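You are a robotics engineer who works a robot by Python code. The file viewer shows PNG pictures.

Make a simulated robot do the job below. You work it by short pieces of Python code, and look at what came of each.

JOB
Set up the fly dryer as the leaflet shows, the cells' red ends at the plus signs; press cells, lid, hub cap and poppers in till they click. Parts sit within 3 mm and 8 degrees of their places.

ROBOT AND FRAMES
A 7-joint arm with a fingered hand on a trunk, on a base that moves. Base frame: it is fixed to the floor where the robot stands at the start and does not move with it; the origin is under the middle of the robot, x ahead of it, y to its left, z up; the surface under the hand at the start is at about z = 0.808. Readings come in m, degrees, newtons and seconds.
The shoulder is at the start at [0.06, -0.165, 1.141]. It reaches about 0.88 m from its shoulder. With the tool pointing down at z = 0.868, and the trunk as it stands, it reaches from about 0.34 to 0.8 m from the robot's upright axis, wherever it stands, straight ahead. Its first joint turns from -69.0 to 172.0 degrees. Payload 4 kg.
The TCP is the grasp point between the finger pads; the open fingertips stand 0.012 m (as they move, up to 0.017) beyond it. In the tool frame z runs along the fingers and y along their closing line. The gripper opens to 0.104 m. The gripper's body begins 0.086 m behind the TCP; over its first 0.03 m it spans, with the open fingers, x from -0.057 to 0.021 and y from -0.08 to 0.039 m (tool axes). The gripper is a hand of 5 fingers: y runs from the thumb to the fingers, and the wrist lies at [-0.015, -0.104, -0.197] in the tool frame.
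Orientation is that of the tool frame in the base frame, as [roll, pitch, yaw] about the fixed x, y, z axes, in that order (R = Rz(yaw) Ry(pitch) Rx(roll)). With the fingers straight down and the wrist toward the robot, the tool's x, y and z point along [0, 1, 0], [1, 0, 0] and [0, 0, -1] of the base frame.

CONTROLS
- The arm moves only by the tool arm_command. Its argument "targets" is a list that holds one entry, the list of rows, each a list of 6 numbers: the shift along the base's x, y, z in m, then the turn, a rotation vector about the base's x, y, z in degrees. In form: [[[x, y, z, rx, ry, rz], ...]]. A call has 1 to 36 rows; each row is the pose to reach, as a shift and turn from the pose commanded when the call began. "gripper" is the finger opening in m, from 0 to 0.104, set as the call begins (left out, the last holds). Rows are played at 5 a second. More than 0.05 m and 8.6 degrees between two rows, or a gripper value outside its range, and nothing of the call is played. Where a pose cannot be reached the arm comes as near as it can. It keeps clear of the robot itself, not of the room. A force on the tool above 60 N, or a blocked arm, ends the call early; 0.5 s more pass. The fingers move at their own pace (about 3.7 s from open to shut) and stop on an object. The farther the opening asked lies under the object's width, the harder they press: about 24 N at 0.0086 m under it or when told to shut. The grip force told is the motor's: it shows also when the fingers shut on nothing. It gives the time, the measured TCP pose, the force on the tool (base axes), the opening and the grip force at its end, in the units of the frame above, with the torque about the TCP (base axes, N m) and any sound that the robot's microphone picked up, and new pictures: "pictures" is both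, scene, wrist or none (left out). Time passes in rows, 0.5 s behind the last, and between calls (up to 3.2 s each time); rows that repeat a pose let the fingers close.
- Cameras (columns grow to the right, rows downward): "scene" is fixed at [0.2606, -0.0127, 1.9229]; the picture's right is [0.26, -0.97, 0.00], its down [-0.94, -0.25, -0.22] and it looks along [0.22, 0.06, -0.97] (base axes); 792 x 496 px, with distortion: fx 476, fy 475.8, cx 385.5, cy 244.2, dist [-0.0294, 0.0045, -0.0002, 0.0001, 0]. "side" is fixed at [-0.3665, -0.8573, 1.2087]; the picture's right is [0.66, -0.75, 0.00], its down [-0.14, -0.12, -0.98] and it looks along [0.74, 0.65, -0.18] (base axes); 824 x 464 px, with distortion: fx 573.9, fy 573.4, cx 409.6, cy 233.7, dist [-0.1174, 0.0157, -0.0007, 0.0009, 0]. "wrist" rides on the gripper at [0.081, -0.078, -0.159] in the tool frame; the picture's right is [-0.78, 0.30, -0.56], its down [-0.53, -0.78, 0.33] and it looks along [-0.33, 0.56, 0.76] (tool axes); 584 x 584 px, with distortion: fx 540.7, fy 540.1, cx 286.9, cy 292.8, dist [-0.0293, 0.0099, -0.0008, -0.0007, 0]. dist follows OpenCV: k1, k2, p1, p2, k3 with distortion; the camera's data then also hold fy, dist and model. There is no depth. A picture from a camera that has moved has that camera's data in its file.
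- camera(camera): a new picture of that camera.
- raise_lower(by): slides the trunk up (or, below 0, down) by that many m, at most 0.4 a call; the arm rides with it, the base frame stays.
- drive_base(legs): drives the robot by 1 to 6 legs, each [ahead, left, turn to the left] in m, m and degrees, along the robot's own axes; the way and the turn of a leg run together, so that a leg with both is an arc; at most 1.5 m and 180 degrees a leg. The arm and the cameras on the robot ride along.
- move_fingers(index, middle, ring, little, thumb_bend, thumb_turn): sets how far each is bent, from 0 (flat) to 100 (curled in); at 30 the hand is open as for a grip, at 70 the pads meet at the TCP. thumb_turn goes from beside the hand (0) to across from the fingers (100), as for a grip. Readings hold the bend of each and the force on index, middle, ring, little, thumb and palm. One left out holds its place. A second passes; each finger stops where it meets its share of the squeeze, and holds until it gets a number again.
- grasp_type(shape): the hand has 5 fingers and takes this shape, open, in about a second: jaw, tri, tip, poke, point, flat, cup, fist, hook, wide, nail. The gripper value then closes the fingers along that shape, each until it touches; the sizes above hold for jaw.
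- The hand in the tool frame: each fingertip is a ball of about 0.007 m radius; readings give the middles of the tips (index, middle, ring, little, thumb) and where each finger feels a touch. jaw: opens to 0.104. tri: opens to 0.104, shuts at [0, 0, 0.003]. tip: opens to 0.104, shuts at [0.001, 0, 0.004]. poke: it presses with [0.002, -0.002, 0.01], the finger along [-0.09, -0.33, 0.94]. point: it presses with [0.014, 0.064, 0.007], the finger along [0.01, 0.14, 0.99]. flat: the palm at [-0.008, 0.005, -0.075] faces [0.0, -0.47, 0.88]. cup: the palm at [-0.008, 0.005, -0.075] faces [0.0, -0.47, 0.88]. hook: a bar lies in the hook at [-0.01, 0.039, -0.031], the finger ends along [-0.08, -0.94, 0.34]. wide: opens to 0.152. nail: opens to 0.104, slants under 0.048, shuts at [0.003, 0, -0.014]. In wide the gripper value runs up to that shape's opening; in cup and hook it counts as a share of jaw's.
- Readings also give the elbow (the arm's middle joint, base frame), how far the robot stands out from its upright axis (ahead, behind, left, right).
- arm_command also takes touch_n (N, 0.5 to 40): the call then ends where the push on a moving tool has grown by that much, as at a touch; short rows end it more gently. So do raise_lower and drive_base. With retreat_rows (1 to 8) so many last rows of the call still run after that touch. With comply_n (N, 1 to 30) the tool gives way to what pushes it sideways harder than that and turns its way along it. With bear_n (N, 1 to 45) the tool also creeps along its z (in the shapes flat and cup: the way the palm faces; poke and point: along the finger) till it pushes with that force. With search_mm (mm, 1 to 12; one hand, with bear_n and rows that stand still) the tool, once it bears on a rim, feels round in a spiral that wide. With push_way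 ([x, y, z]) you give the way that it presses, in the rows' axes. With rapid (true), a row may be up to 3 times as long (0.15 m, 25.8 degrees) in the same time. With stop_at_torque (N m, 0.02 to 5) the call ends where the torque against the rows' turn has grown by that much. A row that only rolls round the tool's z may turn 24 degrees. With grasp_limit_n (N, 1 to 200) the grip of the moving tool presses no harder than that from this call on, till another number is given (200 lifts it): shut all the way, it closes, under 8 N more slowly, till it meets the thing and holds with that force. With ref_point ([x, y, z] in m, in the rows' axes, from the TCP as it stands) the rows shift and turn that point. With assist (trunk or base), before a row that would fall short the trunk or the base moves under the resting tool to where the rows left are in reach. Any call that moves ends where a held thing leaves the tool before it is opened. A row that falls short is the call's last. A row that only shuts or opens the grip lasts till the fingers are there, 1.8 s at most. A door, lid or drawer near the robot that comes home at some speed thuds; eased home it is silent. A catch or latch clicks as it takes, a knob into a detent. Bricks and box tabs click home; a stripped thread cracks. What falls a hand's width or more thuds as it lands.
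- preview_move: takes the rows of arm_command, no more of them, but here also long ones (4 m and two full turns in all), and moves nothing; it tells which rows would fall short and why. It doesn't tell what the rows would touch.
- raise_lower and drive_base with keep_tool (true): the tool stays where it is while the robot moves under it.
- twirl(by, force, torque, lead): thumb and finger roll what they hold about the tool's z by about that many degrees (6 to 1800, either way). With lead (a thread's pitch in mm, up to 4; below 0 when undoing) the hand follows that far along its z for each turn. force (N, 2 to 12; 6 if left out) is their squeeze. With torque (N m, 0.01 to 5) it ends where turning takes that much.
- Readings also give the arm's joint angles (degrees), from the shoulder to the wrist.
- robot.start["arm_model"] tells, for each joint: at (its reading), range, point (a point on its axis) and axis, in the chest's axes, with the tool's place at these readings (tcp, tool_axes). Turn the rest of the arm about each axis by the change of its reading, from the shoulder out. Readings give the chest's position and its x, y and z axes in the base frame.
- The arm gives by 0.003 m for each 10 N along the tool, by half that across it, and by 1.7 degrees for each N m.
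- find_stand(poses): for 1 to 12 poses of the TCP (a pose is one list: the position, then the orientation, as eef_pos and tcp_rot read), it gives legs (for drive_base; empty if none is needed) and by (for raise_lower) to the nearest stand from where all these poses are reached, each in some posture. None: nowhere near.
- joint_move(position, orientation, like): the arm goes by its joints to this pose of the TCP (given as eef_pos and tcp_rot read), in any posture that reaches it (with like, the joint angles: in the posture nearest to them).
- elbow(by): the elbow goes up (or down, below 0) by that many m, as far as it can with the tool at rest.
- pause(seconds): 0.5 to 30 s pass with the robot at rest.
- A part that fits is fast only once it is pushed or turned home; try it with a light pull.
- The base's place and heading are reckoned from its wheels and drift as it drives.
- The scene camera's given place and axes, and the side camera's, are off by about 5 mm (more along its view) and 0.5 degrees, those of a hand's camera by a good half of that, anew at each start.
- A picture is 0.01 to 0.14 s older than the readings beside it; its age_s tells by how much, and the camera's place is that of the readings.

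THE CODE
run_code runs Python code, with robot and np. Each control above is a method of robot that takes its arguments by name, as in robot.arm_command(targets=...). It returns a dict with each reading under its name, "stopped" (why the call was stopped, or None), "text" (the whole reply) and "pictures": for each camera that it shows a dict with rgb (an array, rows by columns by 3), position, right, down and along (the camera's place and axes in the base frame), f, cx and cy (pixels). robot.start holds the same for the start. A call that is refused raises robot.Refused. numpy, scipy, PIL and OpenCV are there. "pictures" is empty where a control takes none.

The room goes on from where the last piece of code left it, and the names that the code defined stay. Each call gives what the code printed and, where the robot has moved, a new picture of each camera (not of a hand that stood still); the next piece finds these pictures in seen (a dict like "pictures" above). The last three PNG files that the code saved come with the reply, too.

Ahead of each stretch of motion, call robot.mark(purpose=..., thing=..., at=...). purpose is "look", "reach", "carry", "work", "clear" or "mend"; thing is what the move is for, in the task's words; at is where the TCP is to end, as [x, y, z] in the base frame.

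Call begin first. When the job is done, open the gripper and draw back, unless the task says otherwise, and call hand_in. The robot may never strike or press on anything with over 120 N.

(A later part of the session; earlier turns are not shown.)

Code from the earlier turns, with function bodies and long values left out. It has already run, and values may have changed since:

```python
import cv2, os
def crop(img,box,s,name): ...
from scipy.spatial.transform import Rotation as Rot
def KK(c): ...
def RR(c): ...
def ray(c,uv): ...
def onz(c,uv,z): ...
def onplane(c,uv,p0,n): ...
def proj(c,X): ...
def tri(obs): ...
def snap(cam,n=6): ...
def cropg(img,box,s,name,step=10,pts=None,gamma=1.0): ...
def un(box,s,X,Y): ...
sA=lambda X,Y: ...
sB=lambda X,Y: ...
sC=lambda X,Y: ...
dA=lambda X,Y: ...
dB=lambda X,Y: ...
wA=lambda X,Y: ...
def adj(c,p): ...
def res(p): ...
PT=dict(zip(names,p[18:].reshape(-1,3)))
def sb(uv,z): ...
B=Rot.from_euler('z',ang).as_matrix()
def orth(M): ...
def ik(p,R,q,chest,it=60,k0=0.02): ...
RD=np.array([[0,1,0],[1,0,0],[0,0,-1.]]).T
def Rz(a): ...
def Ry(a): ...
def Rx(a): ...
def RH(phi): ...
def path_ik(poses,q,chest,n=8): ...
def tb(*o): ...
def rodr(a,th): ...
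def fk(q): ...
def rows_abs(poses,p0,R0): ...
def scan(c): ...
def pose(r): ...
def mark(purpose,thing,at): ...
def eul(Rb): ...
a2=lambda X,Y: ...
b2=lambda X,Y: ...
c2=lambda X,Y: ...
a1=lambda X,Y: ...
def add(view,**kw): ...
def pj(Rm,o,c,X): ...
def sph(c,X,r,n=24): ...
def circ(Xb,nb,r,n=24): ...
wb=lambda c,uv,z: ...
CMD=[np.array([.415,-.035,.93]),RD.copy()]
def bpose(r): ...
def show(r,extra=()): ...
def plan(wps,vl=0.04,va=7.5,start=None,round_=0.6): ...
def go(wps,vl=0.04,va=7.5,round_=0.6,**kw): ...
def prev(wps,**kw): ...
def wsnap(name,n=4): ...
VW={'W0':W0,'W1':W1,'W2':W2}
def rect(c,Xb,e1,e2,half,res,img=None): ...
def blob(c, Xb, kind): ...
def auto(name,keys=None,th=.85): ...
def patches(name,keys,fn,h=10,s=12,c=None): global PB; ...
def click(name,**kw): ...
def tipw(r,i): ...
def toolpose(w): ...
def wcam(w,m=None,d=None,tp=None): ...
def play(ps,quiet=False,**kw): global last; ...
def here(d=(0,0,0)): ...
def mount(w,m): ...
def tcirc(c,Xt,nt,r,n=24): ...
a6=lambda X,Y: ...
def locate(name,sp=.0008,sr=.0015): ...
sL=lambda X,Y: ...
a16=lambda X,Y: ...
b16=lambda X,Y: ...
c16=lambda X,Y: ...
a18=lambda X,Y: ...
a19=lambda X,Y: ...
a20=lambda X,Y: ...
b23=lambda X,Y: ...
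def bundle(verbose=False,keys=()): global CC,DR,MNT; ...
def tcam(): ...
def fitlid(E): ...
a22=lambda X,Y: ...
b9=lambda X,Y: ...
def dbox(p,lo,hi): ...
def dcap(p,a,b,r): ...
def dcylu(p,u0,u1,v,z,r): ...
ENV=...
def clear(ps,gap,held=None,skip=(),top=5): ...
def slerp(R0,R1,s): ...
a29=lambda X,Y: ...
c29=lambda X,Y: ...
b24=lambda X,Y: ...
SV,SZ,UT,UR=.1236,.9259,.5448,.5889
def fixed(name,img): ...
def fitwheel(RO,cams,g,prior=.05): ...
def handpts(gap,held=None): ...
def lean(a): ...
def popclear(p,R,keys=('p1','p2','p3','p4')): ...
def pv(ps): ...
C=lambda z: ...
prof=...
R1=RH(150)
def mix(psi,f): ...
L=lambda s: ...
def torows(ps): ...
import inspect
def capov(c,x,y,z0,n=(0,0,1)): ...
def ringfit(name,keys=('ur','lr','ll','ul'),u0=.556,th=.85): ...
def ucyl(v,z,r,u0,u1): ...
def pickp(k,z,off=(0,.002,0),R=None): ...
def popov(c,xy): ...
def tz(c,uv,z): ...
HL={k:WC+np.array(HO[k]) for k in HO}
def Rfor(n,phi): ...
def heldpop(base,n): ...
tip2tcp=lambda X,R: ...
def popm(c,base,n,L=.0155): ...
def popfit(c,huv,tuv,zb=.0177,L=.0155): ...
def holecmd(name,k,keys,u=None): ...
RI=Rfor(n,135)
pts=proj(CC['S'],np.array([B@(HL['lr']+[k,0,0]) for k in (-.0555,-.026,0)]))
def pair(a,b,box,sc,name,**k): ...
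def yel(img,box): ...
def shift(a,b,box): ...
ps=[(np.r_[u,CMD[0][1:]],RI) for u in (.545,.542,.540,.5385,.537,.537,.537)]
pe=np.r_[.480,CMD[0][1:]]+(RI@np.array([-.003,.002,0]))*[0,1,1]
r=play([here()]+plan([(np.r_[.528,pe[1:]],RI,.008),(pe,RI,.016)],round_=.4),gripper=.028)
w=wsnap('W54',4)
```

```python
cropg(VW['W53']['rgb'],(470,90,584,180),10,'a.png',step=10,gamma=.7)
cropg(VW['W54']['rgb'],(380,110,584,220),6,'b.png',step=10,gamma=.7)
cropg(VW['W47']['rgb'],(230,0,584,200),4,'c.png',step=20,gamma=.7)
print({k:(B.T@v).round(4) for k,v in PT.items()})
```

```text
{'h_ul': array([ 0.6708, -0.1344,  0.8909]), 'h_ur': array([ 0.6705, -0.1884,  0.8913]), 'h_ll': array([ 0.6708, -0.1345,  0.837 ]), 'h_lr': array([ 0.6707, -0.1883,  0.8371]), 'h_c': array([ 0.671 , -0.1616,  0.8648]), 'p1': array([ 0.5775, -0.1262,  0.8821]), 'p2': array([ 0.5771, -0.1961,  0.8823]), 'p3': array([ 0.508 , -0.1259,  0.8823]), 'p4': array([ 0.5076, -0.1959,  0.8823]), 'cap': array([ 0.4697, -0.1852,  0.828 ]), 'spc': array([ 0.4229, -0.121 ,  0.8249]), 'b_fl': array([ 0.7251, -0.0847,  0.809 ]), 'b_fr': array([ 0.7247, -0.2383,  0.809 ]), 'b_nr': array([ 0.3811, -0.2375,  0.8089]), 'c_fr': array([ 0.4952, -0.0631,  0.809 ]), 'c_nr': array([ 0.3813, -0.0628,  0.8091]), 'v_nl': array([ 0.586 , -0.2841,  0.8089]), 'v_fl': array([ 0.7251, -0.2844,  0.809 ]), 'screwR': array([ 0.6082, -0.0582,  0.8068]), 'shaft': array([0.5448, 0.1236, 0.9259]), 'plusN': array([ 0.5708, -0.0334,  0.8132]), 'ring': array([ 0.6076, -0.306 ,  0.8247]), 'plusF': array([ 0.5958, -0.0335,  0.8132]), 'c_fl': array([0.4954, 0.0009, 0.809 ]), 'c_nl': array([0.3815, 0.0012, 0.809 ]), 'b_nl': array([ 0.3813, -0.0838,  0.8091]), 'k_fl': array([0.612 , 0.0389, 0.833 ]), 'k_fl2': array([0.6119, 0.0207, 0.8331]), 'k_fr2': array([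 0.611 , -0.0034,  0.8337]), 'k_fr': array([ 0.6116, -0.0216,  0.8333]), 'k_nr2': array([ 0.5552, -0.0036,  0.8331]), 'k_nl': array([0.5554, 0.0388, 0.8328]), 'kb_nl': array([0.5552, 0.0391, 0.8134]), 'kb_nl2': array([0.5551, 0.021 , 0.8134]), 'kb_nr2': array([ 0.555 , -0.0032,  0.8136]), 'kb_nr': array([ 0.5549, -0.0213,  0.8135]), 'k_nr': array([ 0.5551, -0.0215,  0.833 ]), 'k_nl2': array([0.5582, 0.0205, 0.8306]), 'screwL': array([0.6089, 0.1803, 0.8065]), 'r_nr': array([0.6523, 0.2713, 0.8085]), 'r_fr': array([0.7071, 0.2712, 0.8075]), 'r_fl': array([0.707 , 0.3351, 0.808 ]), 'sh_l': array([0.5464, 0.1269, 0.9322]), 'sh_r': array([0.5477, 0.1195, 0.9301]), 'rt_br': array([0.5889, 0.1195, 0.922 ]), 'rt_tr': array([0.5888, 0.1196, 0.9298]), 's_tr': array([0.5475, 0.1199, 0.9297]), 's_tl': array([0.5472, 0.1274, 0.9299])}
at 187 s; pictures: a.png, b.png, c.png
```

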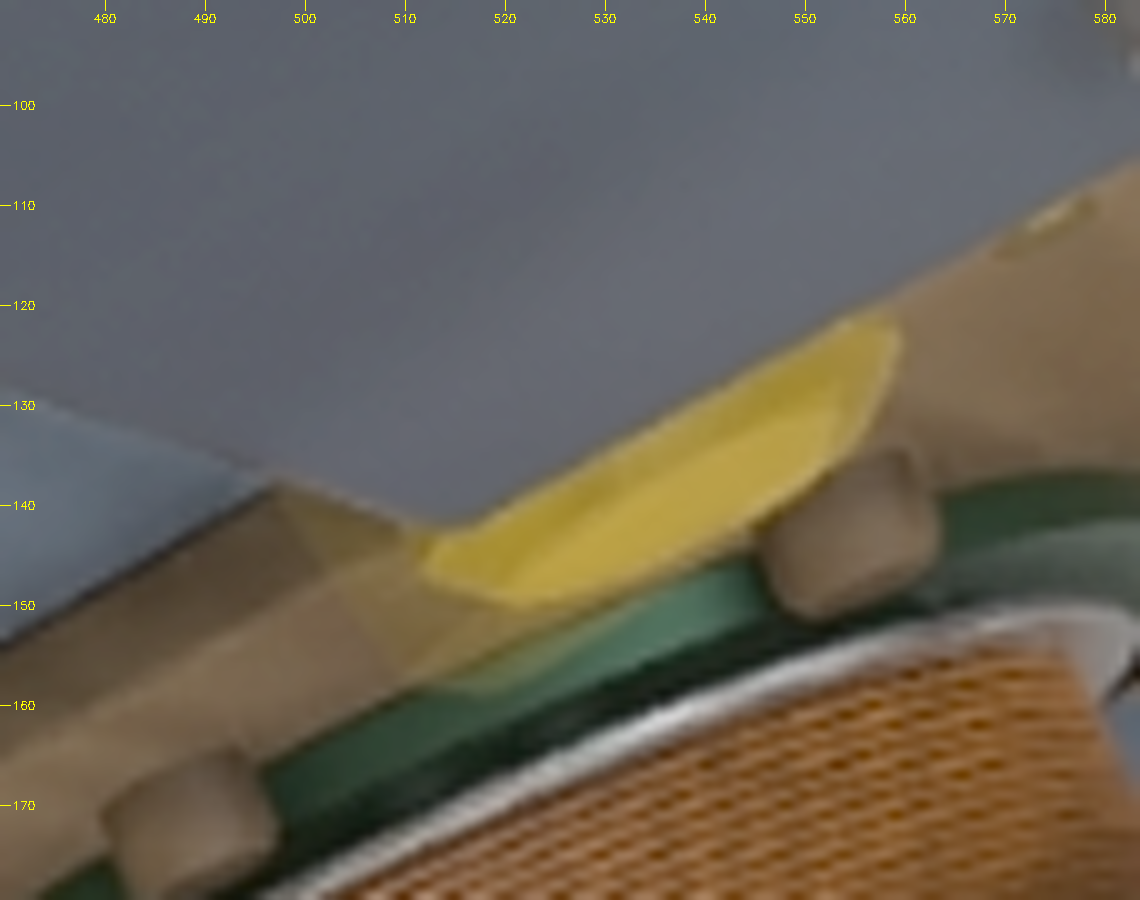

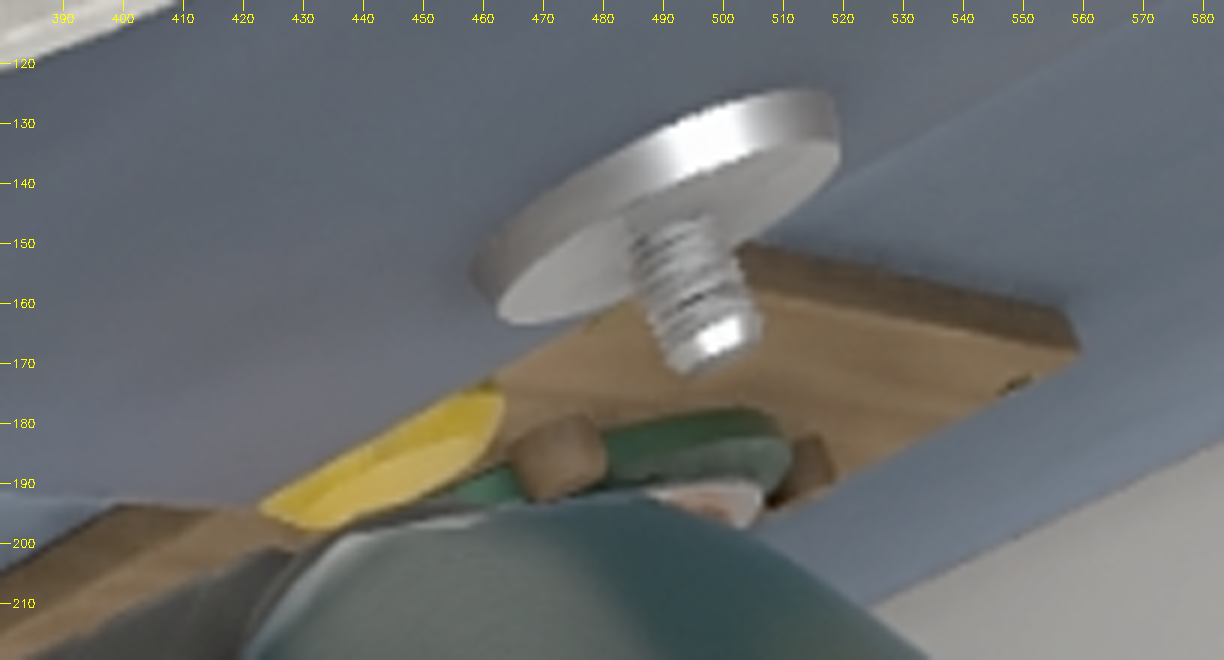

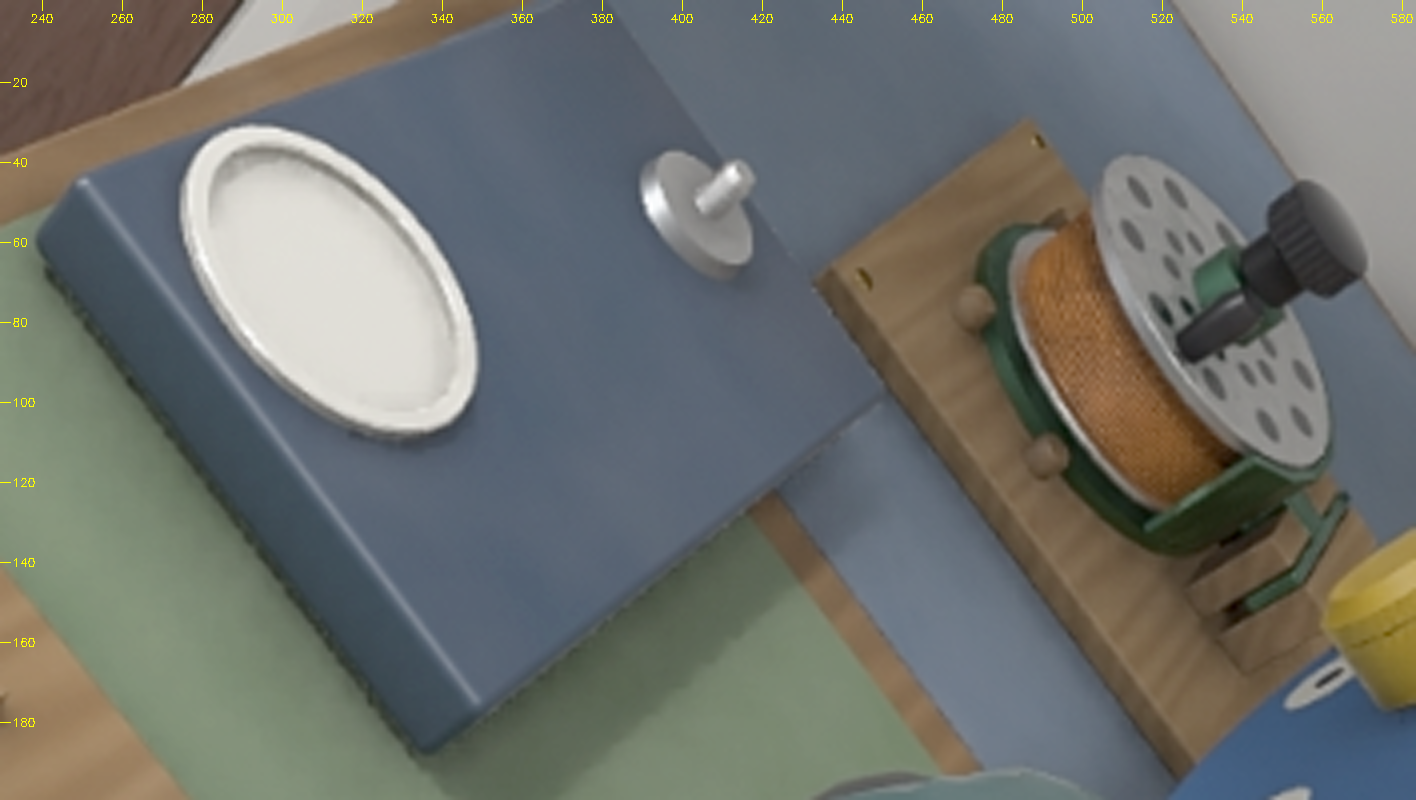

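```python
c53=wcam(VW['W53']); c54=wcam(VW['W54']); c47=wcam(VW['W47']); cs=CC['S']
def tb(obs,nm):
    X,e=tri(obs); print(nm,B.T@X,e); return B.T@X
CAP2=tb([(cs,(336.3,229.3)),(c53,(537,140)),(c54,(444,190))],'cap top')
tb([(cs,(344.2,230.3)),(c53,(515.5,143)),(c47,(451.3,99))],'vise far-left top')
tb([(c47,(349.8,176.3)),(c54,(157,176)),(c53,(280,68))],'vise far-right top')
tb([(cs,(324.5,236)),(c47,(437,66))],'reel board near-right')
tb([(cs,(344.8,255.5)),(c47,(414.5,44)),(c54,(499,166))],'vise pin top')
print(wb(cs,(326,265),.82),wb(cs,(343,200),.809),wb(c47,(385,0),.82),wb(c47,(433,70),.82))
cropg(VW['D47']['rgb'],(265,240,375,335),10,'a.png',step=10,gamma=.8,pts=proj(CC['D'],B@CAP2))
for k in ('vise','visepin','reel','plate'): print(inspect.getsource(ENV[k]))
```

```text
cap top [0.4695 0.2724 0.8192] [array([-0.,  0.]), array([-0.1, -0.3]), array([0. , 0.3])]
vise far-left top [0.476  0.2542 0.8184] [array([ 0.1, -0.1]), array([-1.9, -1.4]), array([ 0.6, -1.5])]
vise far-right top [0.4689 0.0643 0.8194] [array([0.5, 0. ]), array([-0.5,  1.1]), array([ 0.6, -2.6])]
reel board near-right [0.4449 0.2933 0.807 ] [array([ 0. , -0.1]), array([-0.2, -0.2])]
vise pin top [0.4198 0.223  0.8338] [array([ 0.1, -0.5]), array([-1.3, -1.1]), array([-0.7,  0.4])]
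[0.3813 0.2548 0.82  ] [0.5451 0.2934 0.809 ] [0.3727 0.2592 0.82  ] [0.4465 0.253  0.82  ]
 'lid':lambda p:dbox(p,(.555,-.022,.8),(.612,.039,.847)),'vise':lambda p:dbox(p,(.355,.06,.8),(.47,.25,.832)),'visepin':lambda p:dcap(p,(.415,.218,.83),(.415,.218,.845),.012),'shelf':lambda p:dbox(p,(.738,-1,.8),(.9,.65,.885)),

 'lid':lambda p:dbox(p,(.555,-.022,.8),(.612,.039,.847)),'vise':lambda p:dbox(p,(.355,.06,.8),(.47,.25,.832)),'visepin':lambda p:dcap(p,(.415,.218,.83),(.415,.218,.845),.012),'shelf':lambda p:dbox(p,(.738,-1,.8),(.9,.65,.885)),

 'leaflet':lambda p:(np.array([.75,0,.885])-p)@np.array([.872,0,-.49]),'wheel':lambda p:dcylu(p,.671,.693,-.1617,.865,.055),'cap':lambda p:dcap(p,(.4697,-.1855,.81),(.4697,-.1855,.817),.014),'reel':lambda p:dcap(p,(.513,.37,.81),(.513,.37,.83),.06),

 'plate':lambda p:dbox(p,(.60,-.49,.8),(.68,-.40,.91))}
at 187 s; pictures: a.png
```

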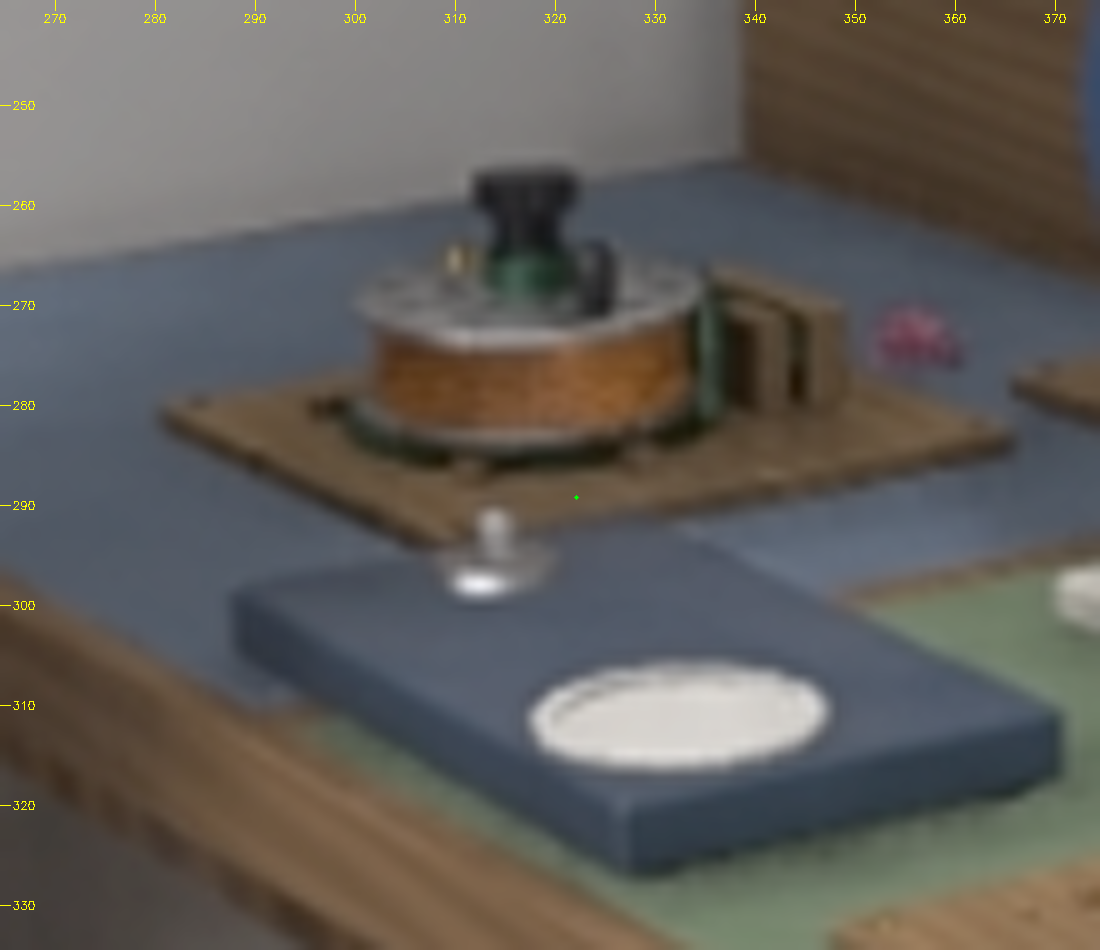

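```python
ENV['m_lr']=ucyl(HL['lr'][1]+.002,HL['lr'][2]-.002,.010,.500,.557)
ENV['vise']=lambda p:dbox(p,(.355,.06,.8),(.476,.255,.823))
ENV['reel']=lambda p:dbox(p,(.46,.315,.8),(.59,.42,.878))
RC=Rz(4)@RD
pc=np.r_[CAP2[:2],0]-RC@np.array([0,.002,0])
wps=[((.455,.105,.925),slerp(RI,RC,.08)),(pc+[-.005,-.01,.90],RC),(pc+[0,0,.85],RC,.022)]
ps=plan(wps); clear(ps,.036,top=7); prev(wps+[(pc+[0,0,.8144],RC)]); print(np.degrees(Rot.from_matrix(RC@RI.T).magnitude()))
```

```text
clearance [('m_lr', (0.0153, 'tip', 0)), ('vise', (0.0206, 'thumbtip', 25)), ('reel', (0.0214, 'pip', 25)), ('bench', (0.03, 'thumbtip', 25)), ('visepin', (0.0379, 'thumbip', 25)), ('cap', (0.0551, 'thumbtip', 0)), ('wheel', (0.0645, 'thumbtip', 0))]
26 every row is in reach
fingertips at the last pose, as now bent (base frame): [[0.53, 0.189, 0.81], [0.528, 0.173, 0.81], [0.498, 0.159, 0.869], [0.496, 0.149, 0.876], [0.486, 0.186, 0.811]]
152.09187768697328
at 187 s; pictures: scene, wrist, side
```

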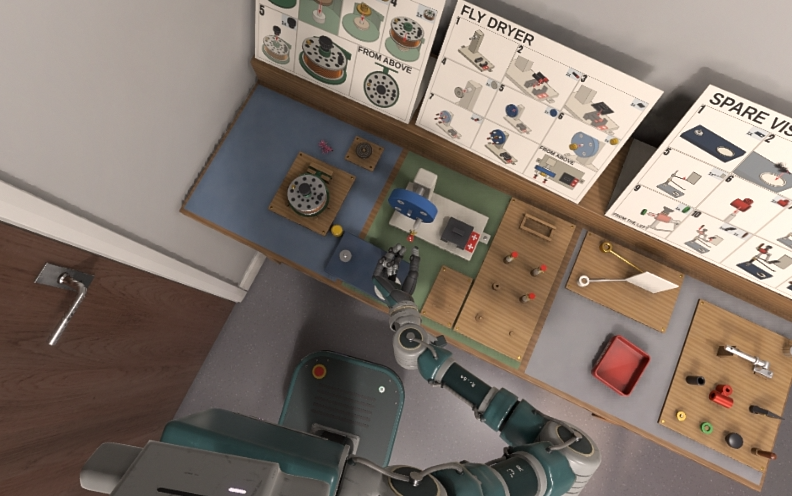

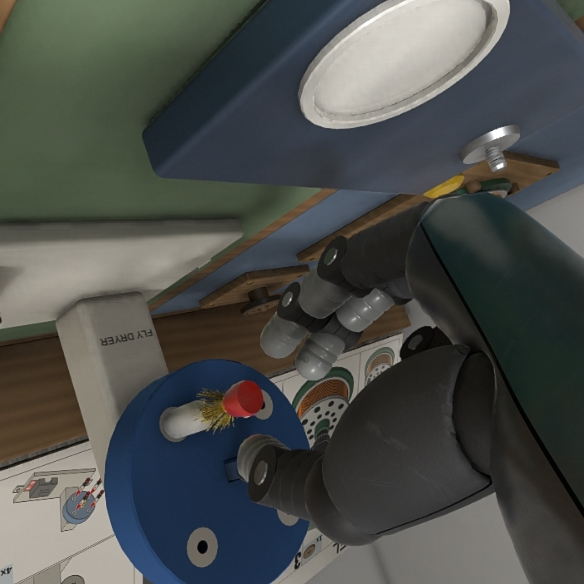

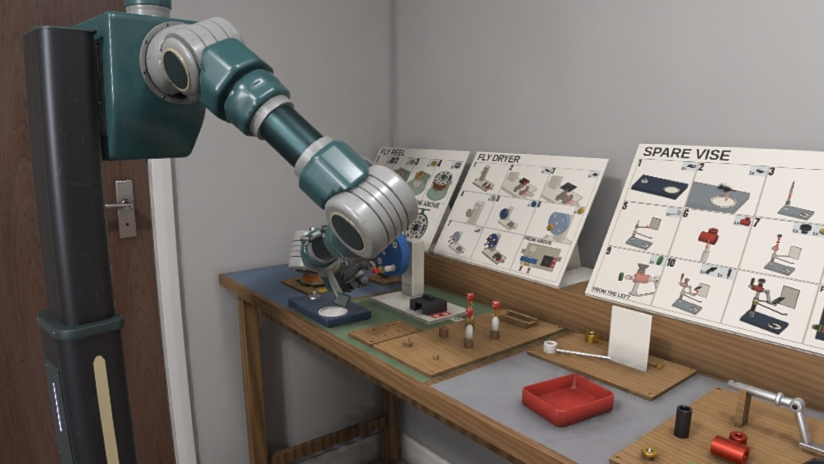

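```python
mark('mend','hub cap',pc+[0,0,.8144])
r=go(wps,gripper=.036)
w=wsnap('W55',4); c=wcam(w); VW['S55']=snap('scene',10); VW['D55']=snap('side',10)
ov=np.vstack([proj(c,circ(CAP2+[0,0,dz],(0,0,1),r_)) for dz,r_ in prof])
cropg(w['rgb'],(150,310,350,510),5,'a.png',step=10,gamma=.8,pts=ov)
pair(VW['D47']['rgb'],VW['D55']['rgb'],(360,222,415,282),13,'b.png',step=5,gamma=.7)
```

```text
t 192.2 p [0.4656 0.2726 0.8488] dp [-0.0019  0.0004 -0.0012] dR [-0.2 -0.   0.2] F [-0.4 -0.6 -0.1] T [ 0.01 -0.01  0.  ] gap 0.0344 gf 0.1 stopped None
  q [16.1, -1.7, -46.0, 91.6, -18.9, -81.1, 52.4] elbow [ 0.1917 -0.0155  0.9877] tips [0.009, 0.0255, 0.0035] [-0.0075, 0.0249, 0.0041] [-0.0003, -0.0255, 0.003] ff [0.1, 0.1, 0.0, 0.0, 0.0, 0.0] bend [56.0, 56.0, 95.0, 96.0, 56.0, 100.0]
  > joints allow a turn about the tool's z of: [20.0, -220.0]
at 192 s; pictures: scene, wrist, side, a.png, b.png
```

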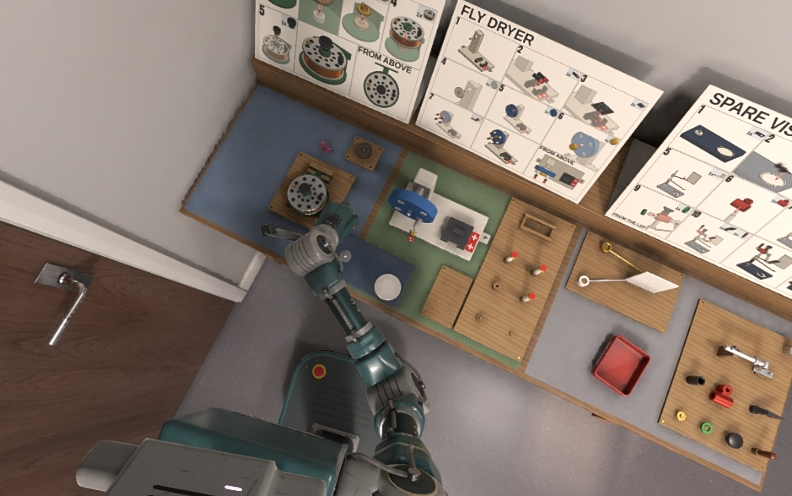

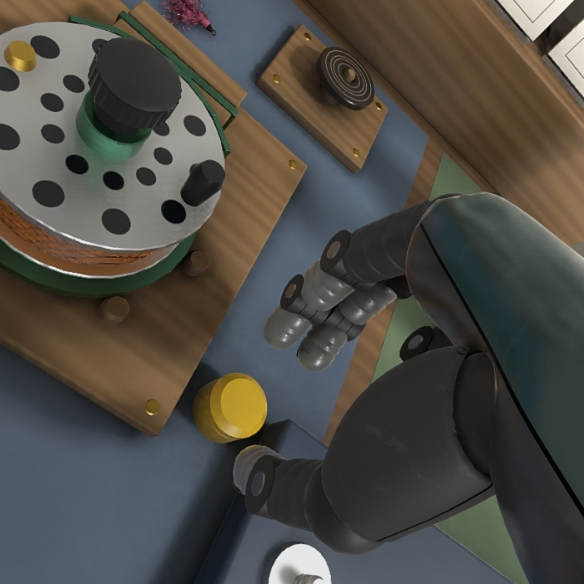

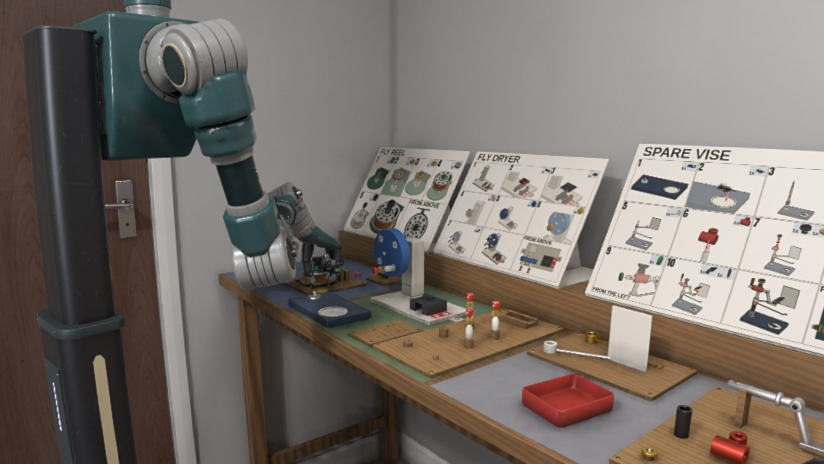

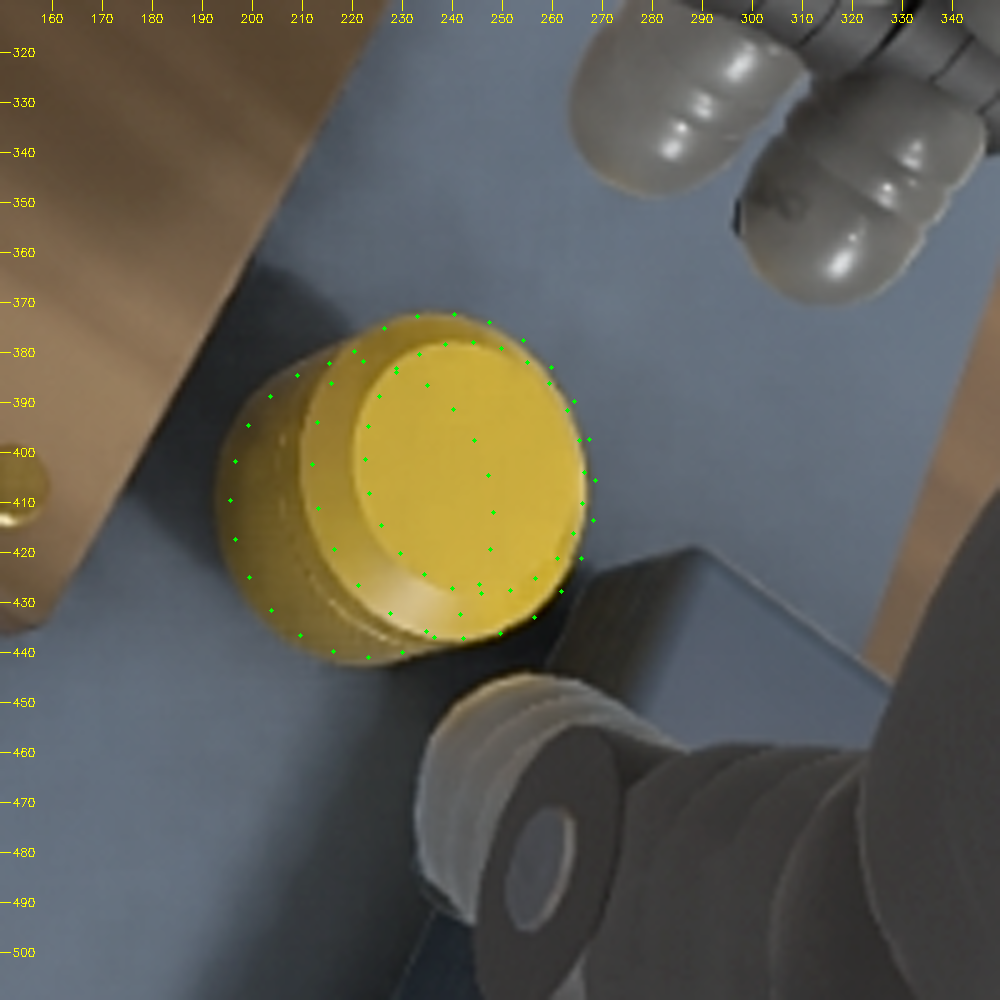

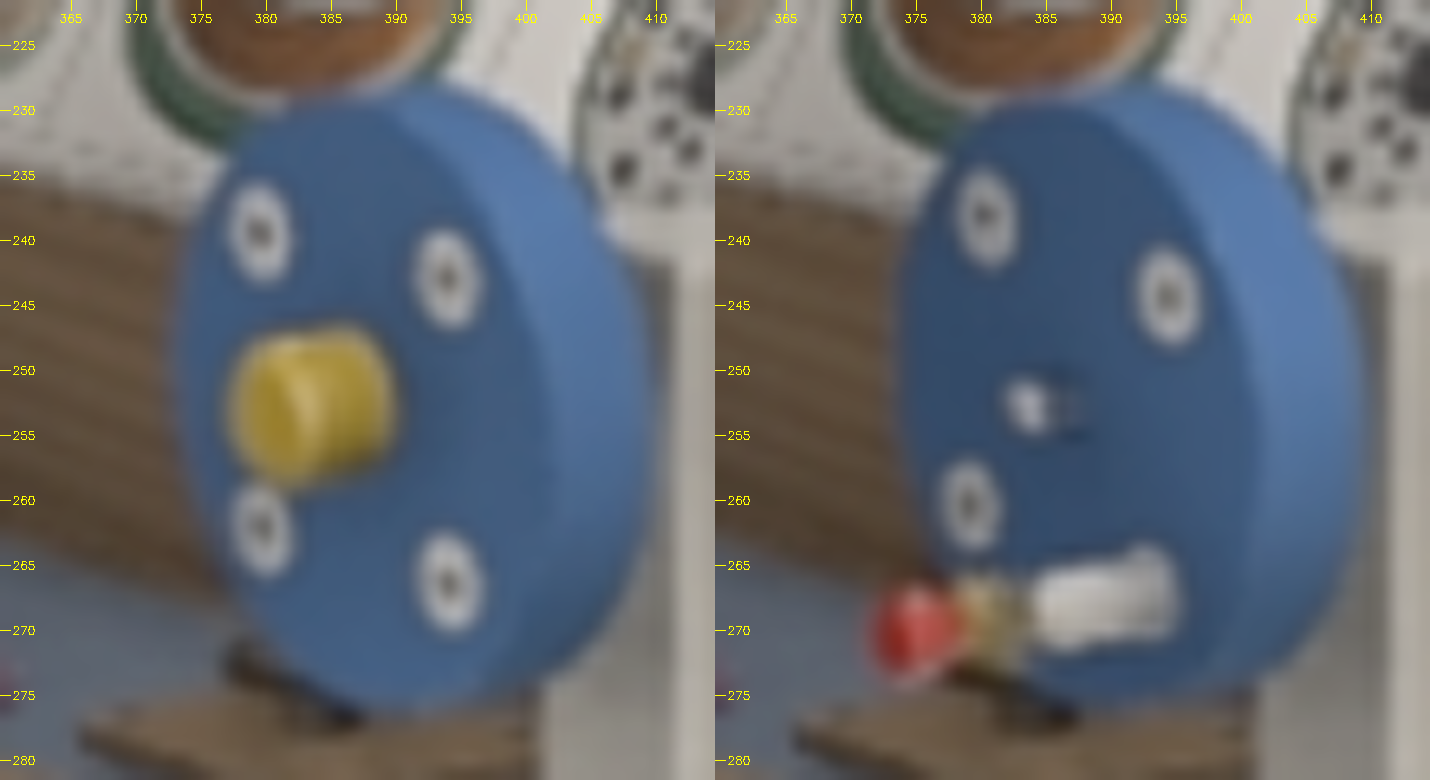

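```python
p,R=c['tool']; pb=B.T@p
h=wb(c,(242.8,403),.8192); print(h,pb,RC.T@(h-pb), 'vise corner',wb(c,(288.5,419),.819),'board',wb(c,(190,385),.808))
xy=CMD[0][:2]+(h-pb)[:2]-(RC@np.array([0.0003,.002,0]))[:2]; print(xy,CMD[0])
assert np.linalg.norm(xy-CMD[0][:2])<.004
r=go([(np.r_[xy,.834],RC,.006),(np.r_[xy,.8152],RC,.004)],round_=.3,touch_n=5)
if not r['stopped']:
    r=play([here()]*3,gripper=0,grasp_limit_n=20)
w=wsnap('W56',4); c=wcam(w)
cropg(w['rgb'],(190,315,355,470),6,'a.png',step=10,pts=capov(c,.0012,.0024,-.0048),gamma=.7)
```

```text
[0.4689 0.2732 0.8192] [0.4653 0.2721 0.8491] [0.0009 0.0037 0.0299] vise corner [0.4745 0.2516 0.819 ] board [0.4677 0.2926 0.808 ]
[0.4692 0.273 ] [0.4675 0.2723 0.85  ]
t 194.5 p [0.4689 0.2751 0.8143] dp [-0.0003  0.0021 -0.0009] dR [-0.   0.  -0.1] F [ 0.1 -0.2  0.3] T [-0.03 -0.03  0.01] gap 0.0344 gf 0.0 stopped None
  q [17.6, -0.1, -49.5, 85.9, -17.8, -76.8, 58.1] elbow [ 0.1942 -0.0224  0.992 ] tips [0.009, 0.0255, 0.0035] [-0.0075, 0.0249, 0.0041] [-0.0003, -0.0255, 0.003] ff [0.0, 0.1, 0.0, 0.0, 0.0, 0.0] bend [56.0, 56.0, 95.0, 96.0, 56.0, 100.0]
  > joints allow a turn about the tool's z of: [20.0, -170.0]
t 196.3 p [0.4688 0.2752 0.8143] dp [-0.0004  0.0022 -0.0009] dR [-0.   0.  -0.1] F [-0.2 -0.5  0.5] T [-0.01 -0.02  0.  ] gap 0.0169 gf 20.1 stopped None
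  q [17.6, -0.1, -49.5, 85.9, -17.8, -76.8, 58.1] elbow [ 0.1942 -0.0224  0.992 ] tips [0.0103, 0.0137, 0.0043] [-0.0097, 0.0151, 0.004] [0.001, -0.0171, 0.002] ff [8.4, 10.1, 0.0, 0.1, 17.6, 0.0] bend [65.0, 64.0, 100.0, 100.0, 62.0, 100.0]
  > mean force: [0.4, 0.02, -0.07]
  > touch: [[0.0072, 0.0105, 0.0041], [-0.0085, 0.0109, 0.0041], -, -, [0.0007, -0.0119, 0.0023]]
  > joints allow a turn about the tool's z of: [20.0, -170.0]
at 196 s; pictures: scene, wrist, side, a.png
```

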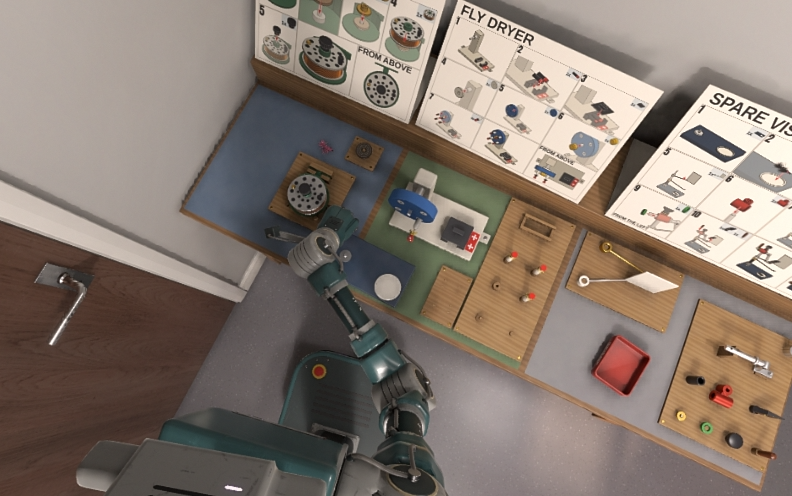

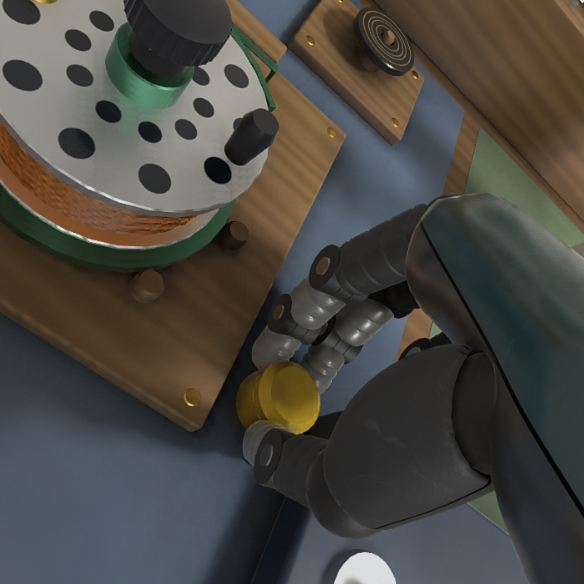

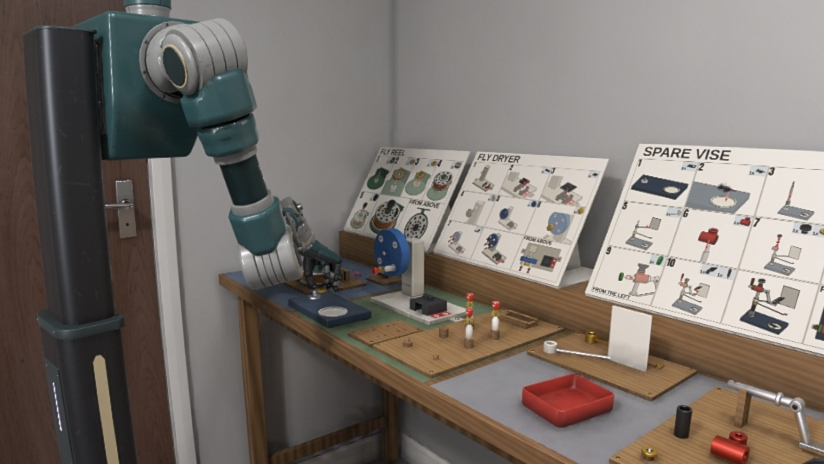

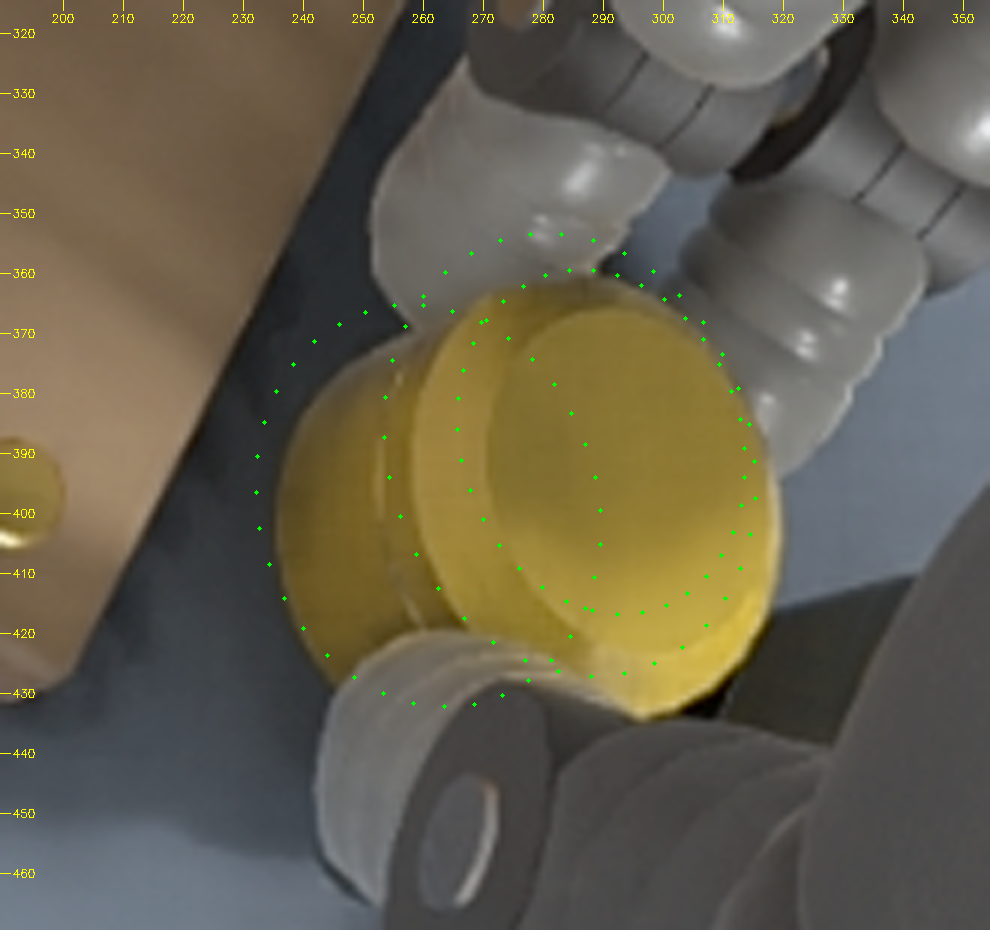

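```python
cx=tz(c,(294.3,394.8),-.0048); print(cx)
off=R1@np.array([cx[0],cx[1],0]); CV,CZ=SV-off[1]+.0002,SZ-off[2]-.0002
wps=[(CMD[0]+[0,0,.028],RC,.01),(CMD[0]+[-.008,-.008,.085],RC),((.455,CV,CZ+.005),R1),((.508,CV,CZ),R1,.018)]
ps=plan(wps); clear(ps[4:],.017,held=[('cap',(0,0,.005),.017)],skip=('cap',),top=7); prev(wps)
mark('mend','hub cap',(0.543,CV,CZ))
r=go(wps)
w=wsnap('W57',4); c=wcam(w)
cropg(w['rgb'],(190,315,355,470),6,'a.png',step=10,pts=np.vstack([capov(c,cx[0],cx[1],-.0048),proj(c,PT['shaft'])]),gamma=.7); print(B.T@c['tool'][0],CMD[0])
```

```text
[-0.0011  0.0008 -0.0048]
clearance [('m_lr', (0.0106, 'cap', 23)), ('wheel', (0.026, 'cap', 23)), ('reel', (0.0301, 'tip', 0)), ('vise', (0.0345, 'cap', 0)), ('visepin', (0.0458, 'cap', 5)), ('bench', (0.0469, 'cap', 0)), ('tower', (0.08, 'cap', 23))]
28 every row is in reach
fingertips at the last pose, as now bent (base frame): [[0.526, 0.035, 0.909], [0.528, 0.046, 0.926], [0.461, 0.046, 0.95], [0.456, 0.053, 0.96], [0.52, 0.014, 0.933]]
t 202.2 p [0.5069 0.1221 0.9251] dp [-0.0011 -0.0004 -0.0001] dR [ 0.1  0.2 -0.2] F [-0.   0.7  0. ] T [0.01 0.04 0.01] gap 0.0161 gf 20.2 stopped None
  q [44.0, 44.9, -99.7, 112.8, -43.1, -54.9, -10.0] elbow [ 0.304  -0.2498  1.1265] tips [0.0094, 0.0112, 0.0031] [-0.0084, 0.0154, 0.004] [0.0024, -0.0168, 0.0012] ff [7.8, 11.9, 0.1, 0.0, 18.5, 0.0] bend [66.0, 64.0, 100.0, 100.0, 62.0, 100.0]
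  > touch: [[0.0085, 0.0115, 0.0035], [-0.0063, 0.0112, 0.0045], -, -, [0.0014, -0.0126, 0.0026]]
  > joints allow a turn about the tool's z of: [180.0, -130.0]
[0.5074 0.1217 0.9256] [0.508  0.1225 0.9252]
at 202 s; pictures: scene, wrist, side, a.png
```

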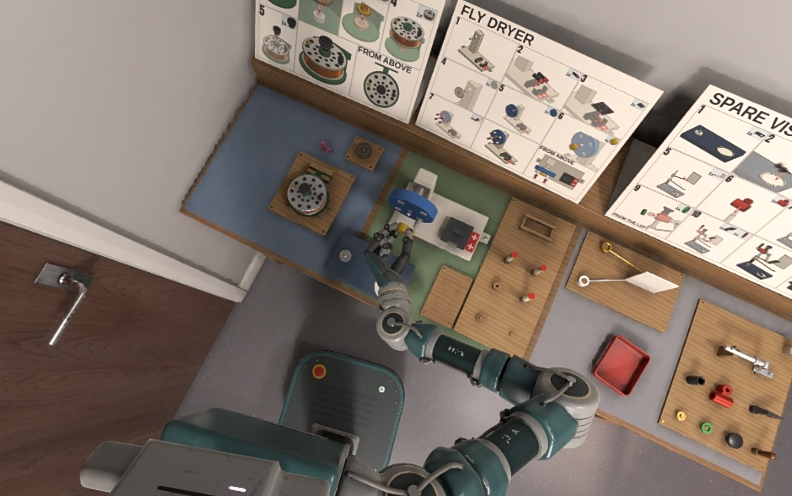

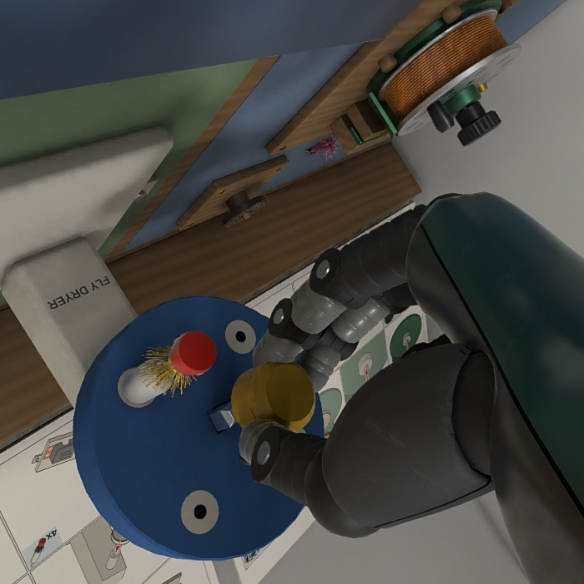

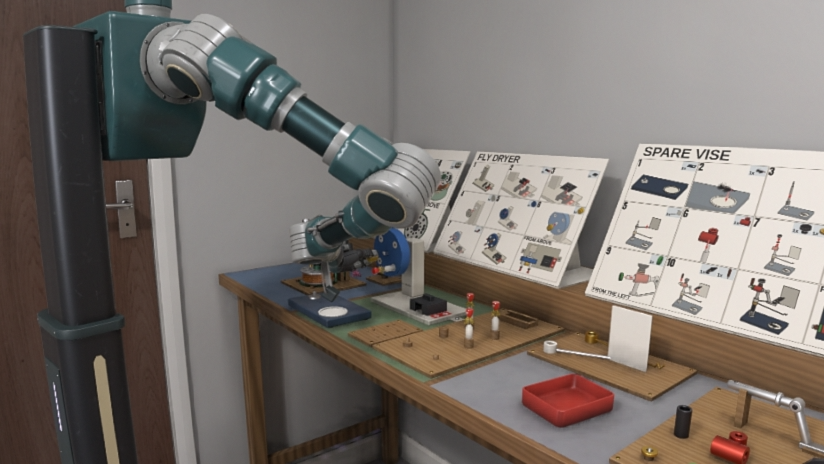

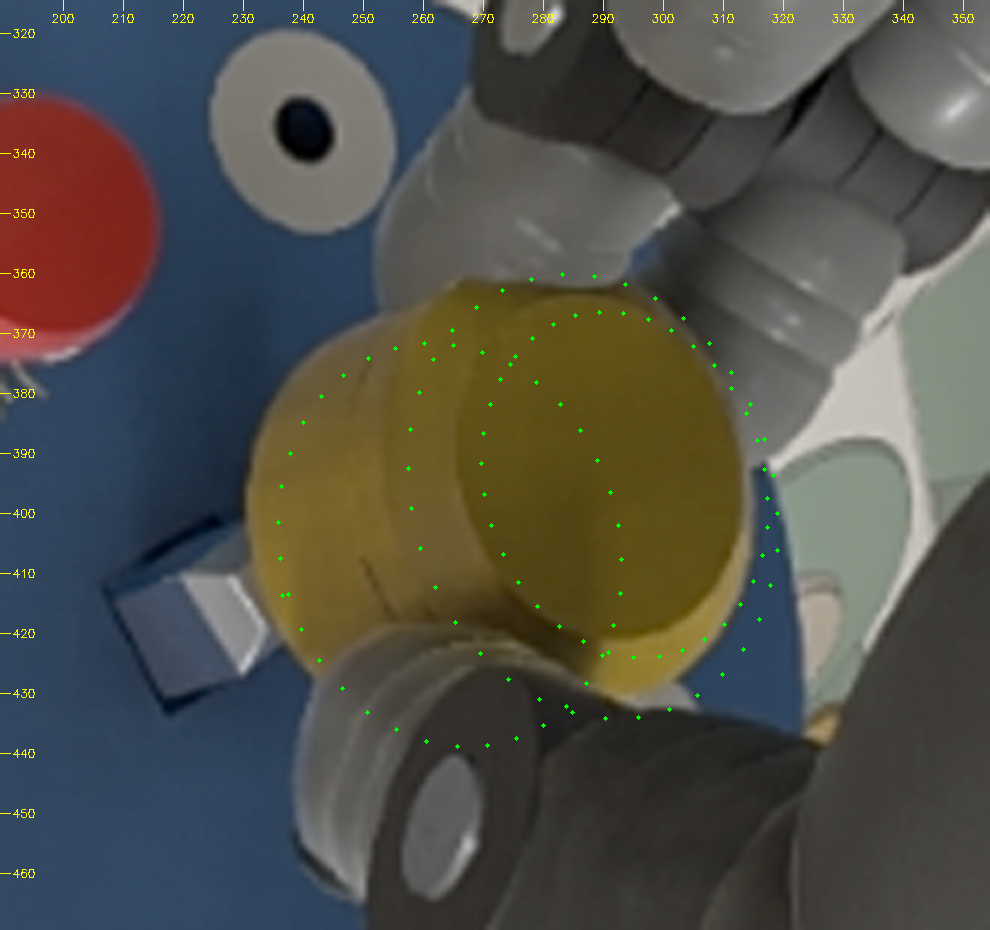

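```python
cx=tz(c,(289.5,391.7),-.0048); print(cx)
cropg(w['rgb'],(190,315,355,470),6,'b.png',step=10,pts=np.vstack([capov(c,cx[0],cx[1],-.0048),proj(c,PT['s_tr']),proj(c,B@np.array([.5475,.1196,.922]))]),gamma=.7)
def onu(c,uv,u):
    d=B.T@ray(c,uv); o=B.T@c['position']; return o+d*(u-o[0])/d[0]
a_,b_=onu(c,(230,427),.5475),onu(c,(219.7,410),.5475); print(a_,b_)
sc_=(a_+b_)/2+[0,.004,0]; p,R=c['tool']; St=R.T@(B@sc_-p); Sc=CMD[0]+R1@St; print('shaft in cmd frame',Sc)
off=R1@np.array([cx[0]+.0002,cx[1],0]); CV,CZ=Sc[1]-off[1],Sc[2]-off[2]; print(CV,CZ); ringfit('W57',('ur','ll'))
```

```text
[ 0.001   0.0009 -0.0048]
[0.5475 0.1194 0.9289] [0.5475 0.1196 0.9208]
shaft in cmd frame [0.5481 0.1244 0.9246]
0.12426522514205618 0.9261585673027332
W57 ur [199.7 511.3] 0.97 (31, 41)
W57 ll [240.3 336.1] 0.94 (-23, -18)
 wheel [0.5558 0.1231 0.9247] roll 5.99 sd [0.0004 0.0002 0.0001] cost 2.19 tool [0.5074 0.1217 0.9256] wheel-tool [ 0.0484  0.0014 -0.0008]
at 202 s; pictures: b.png
```

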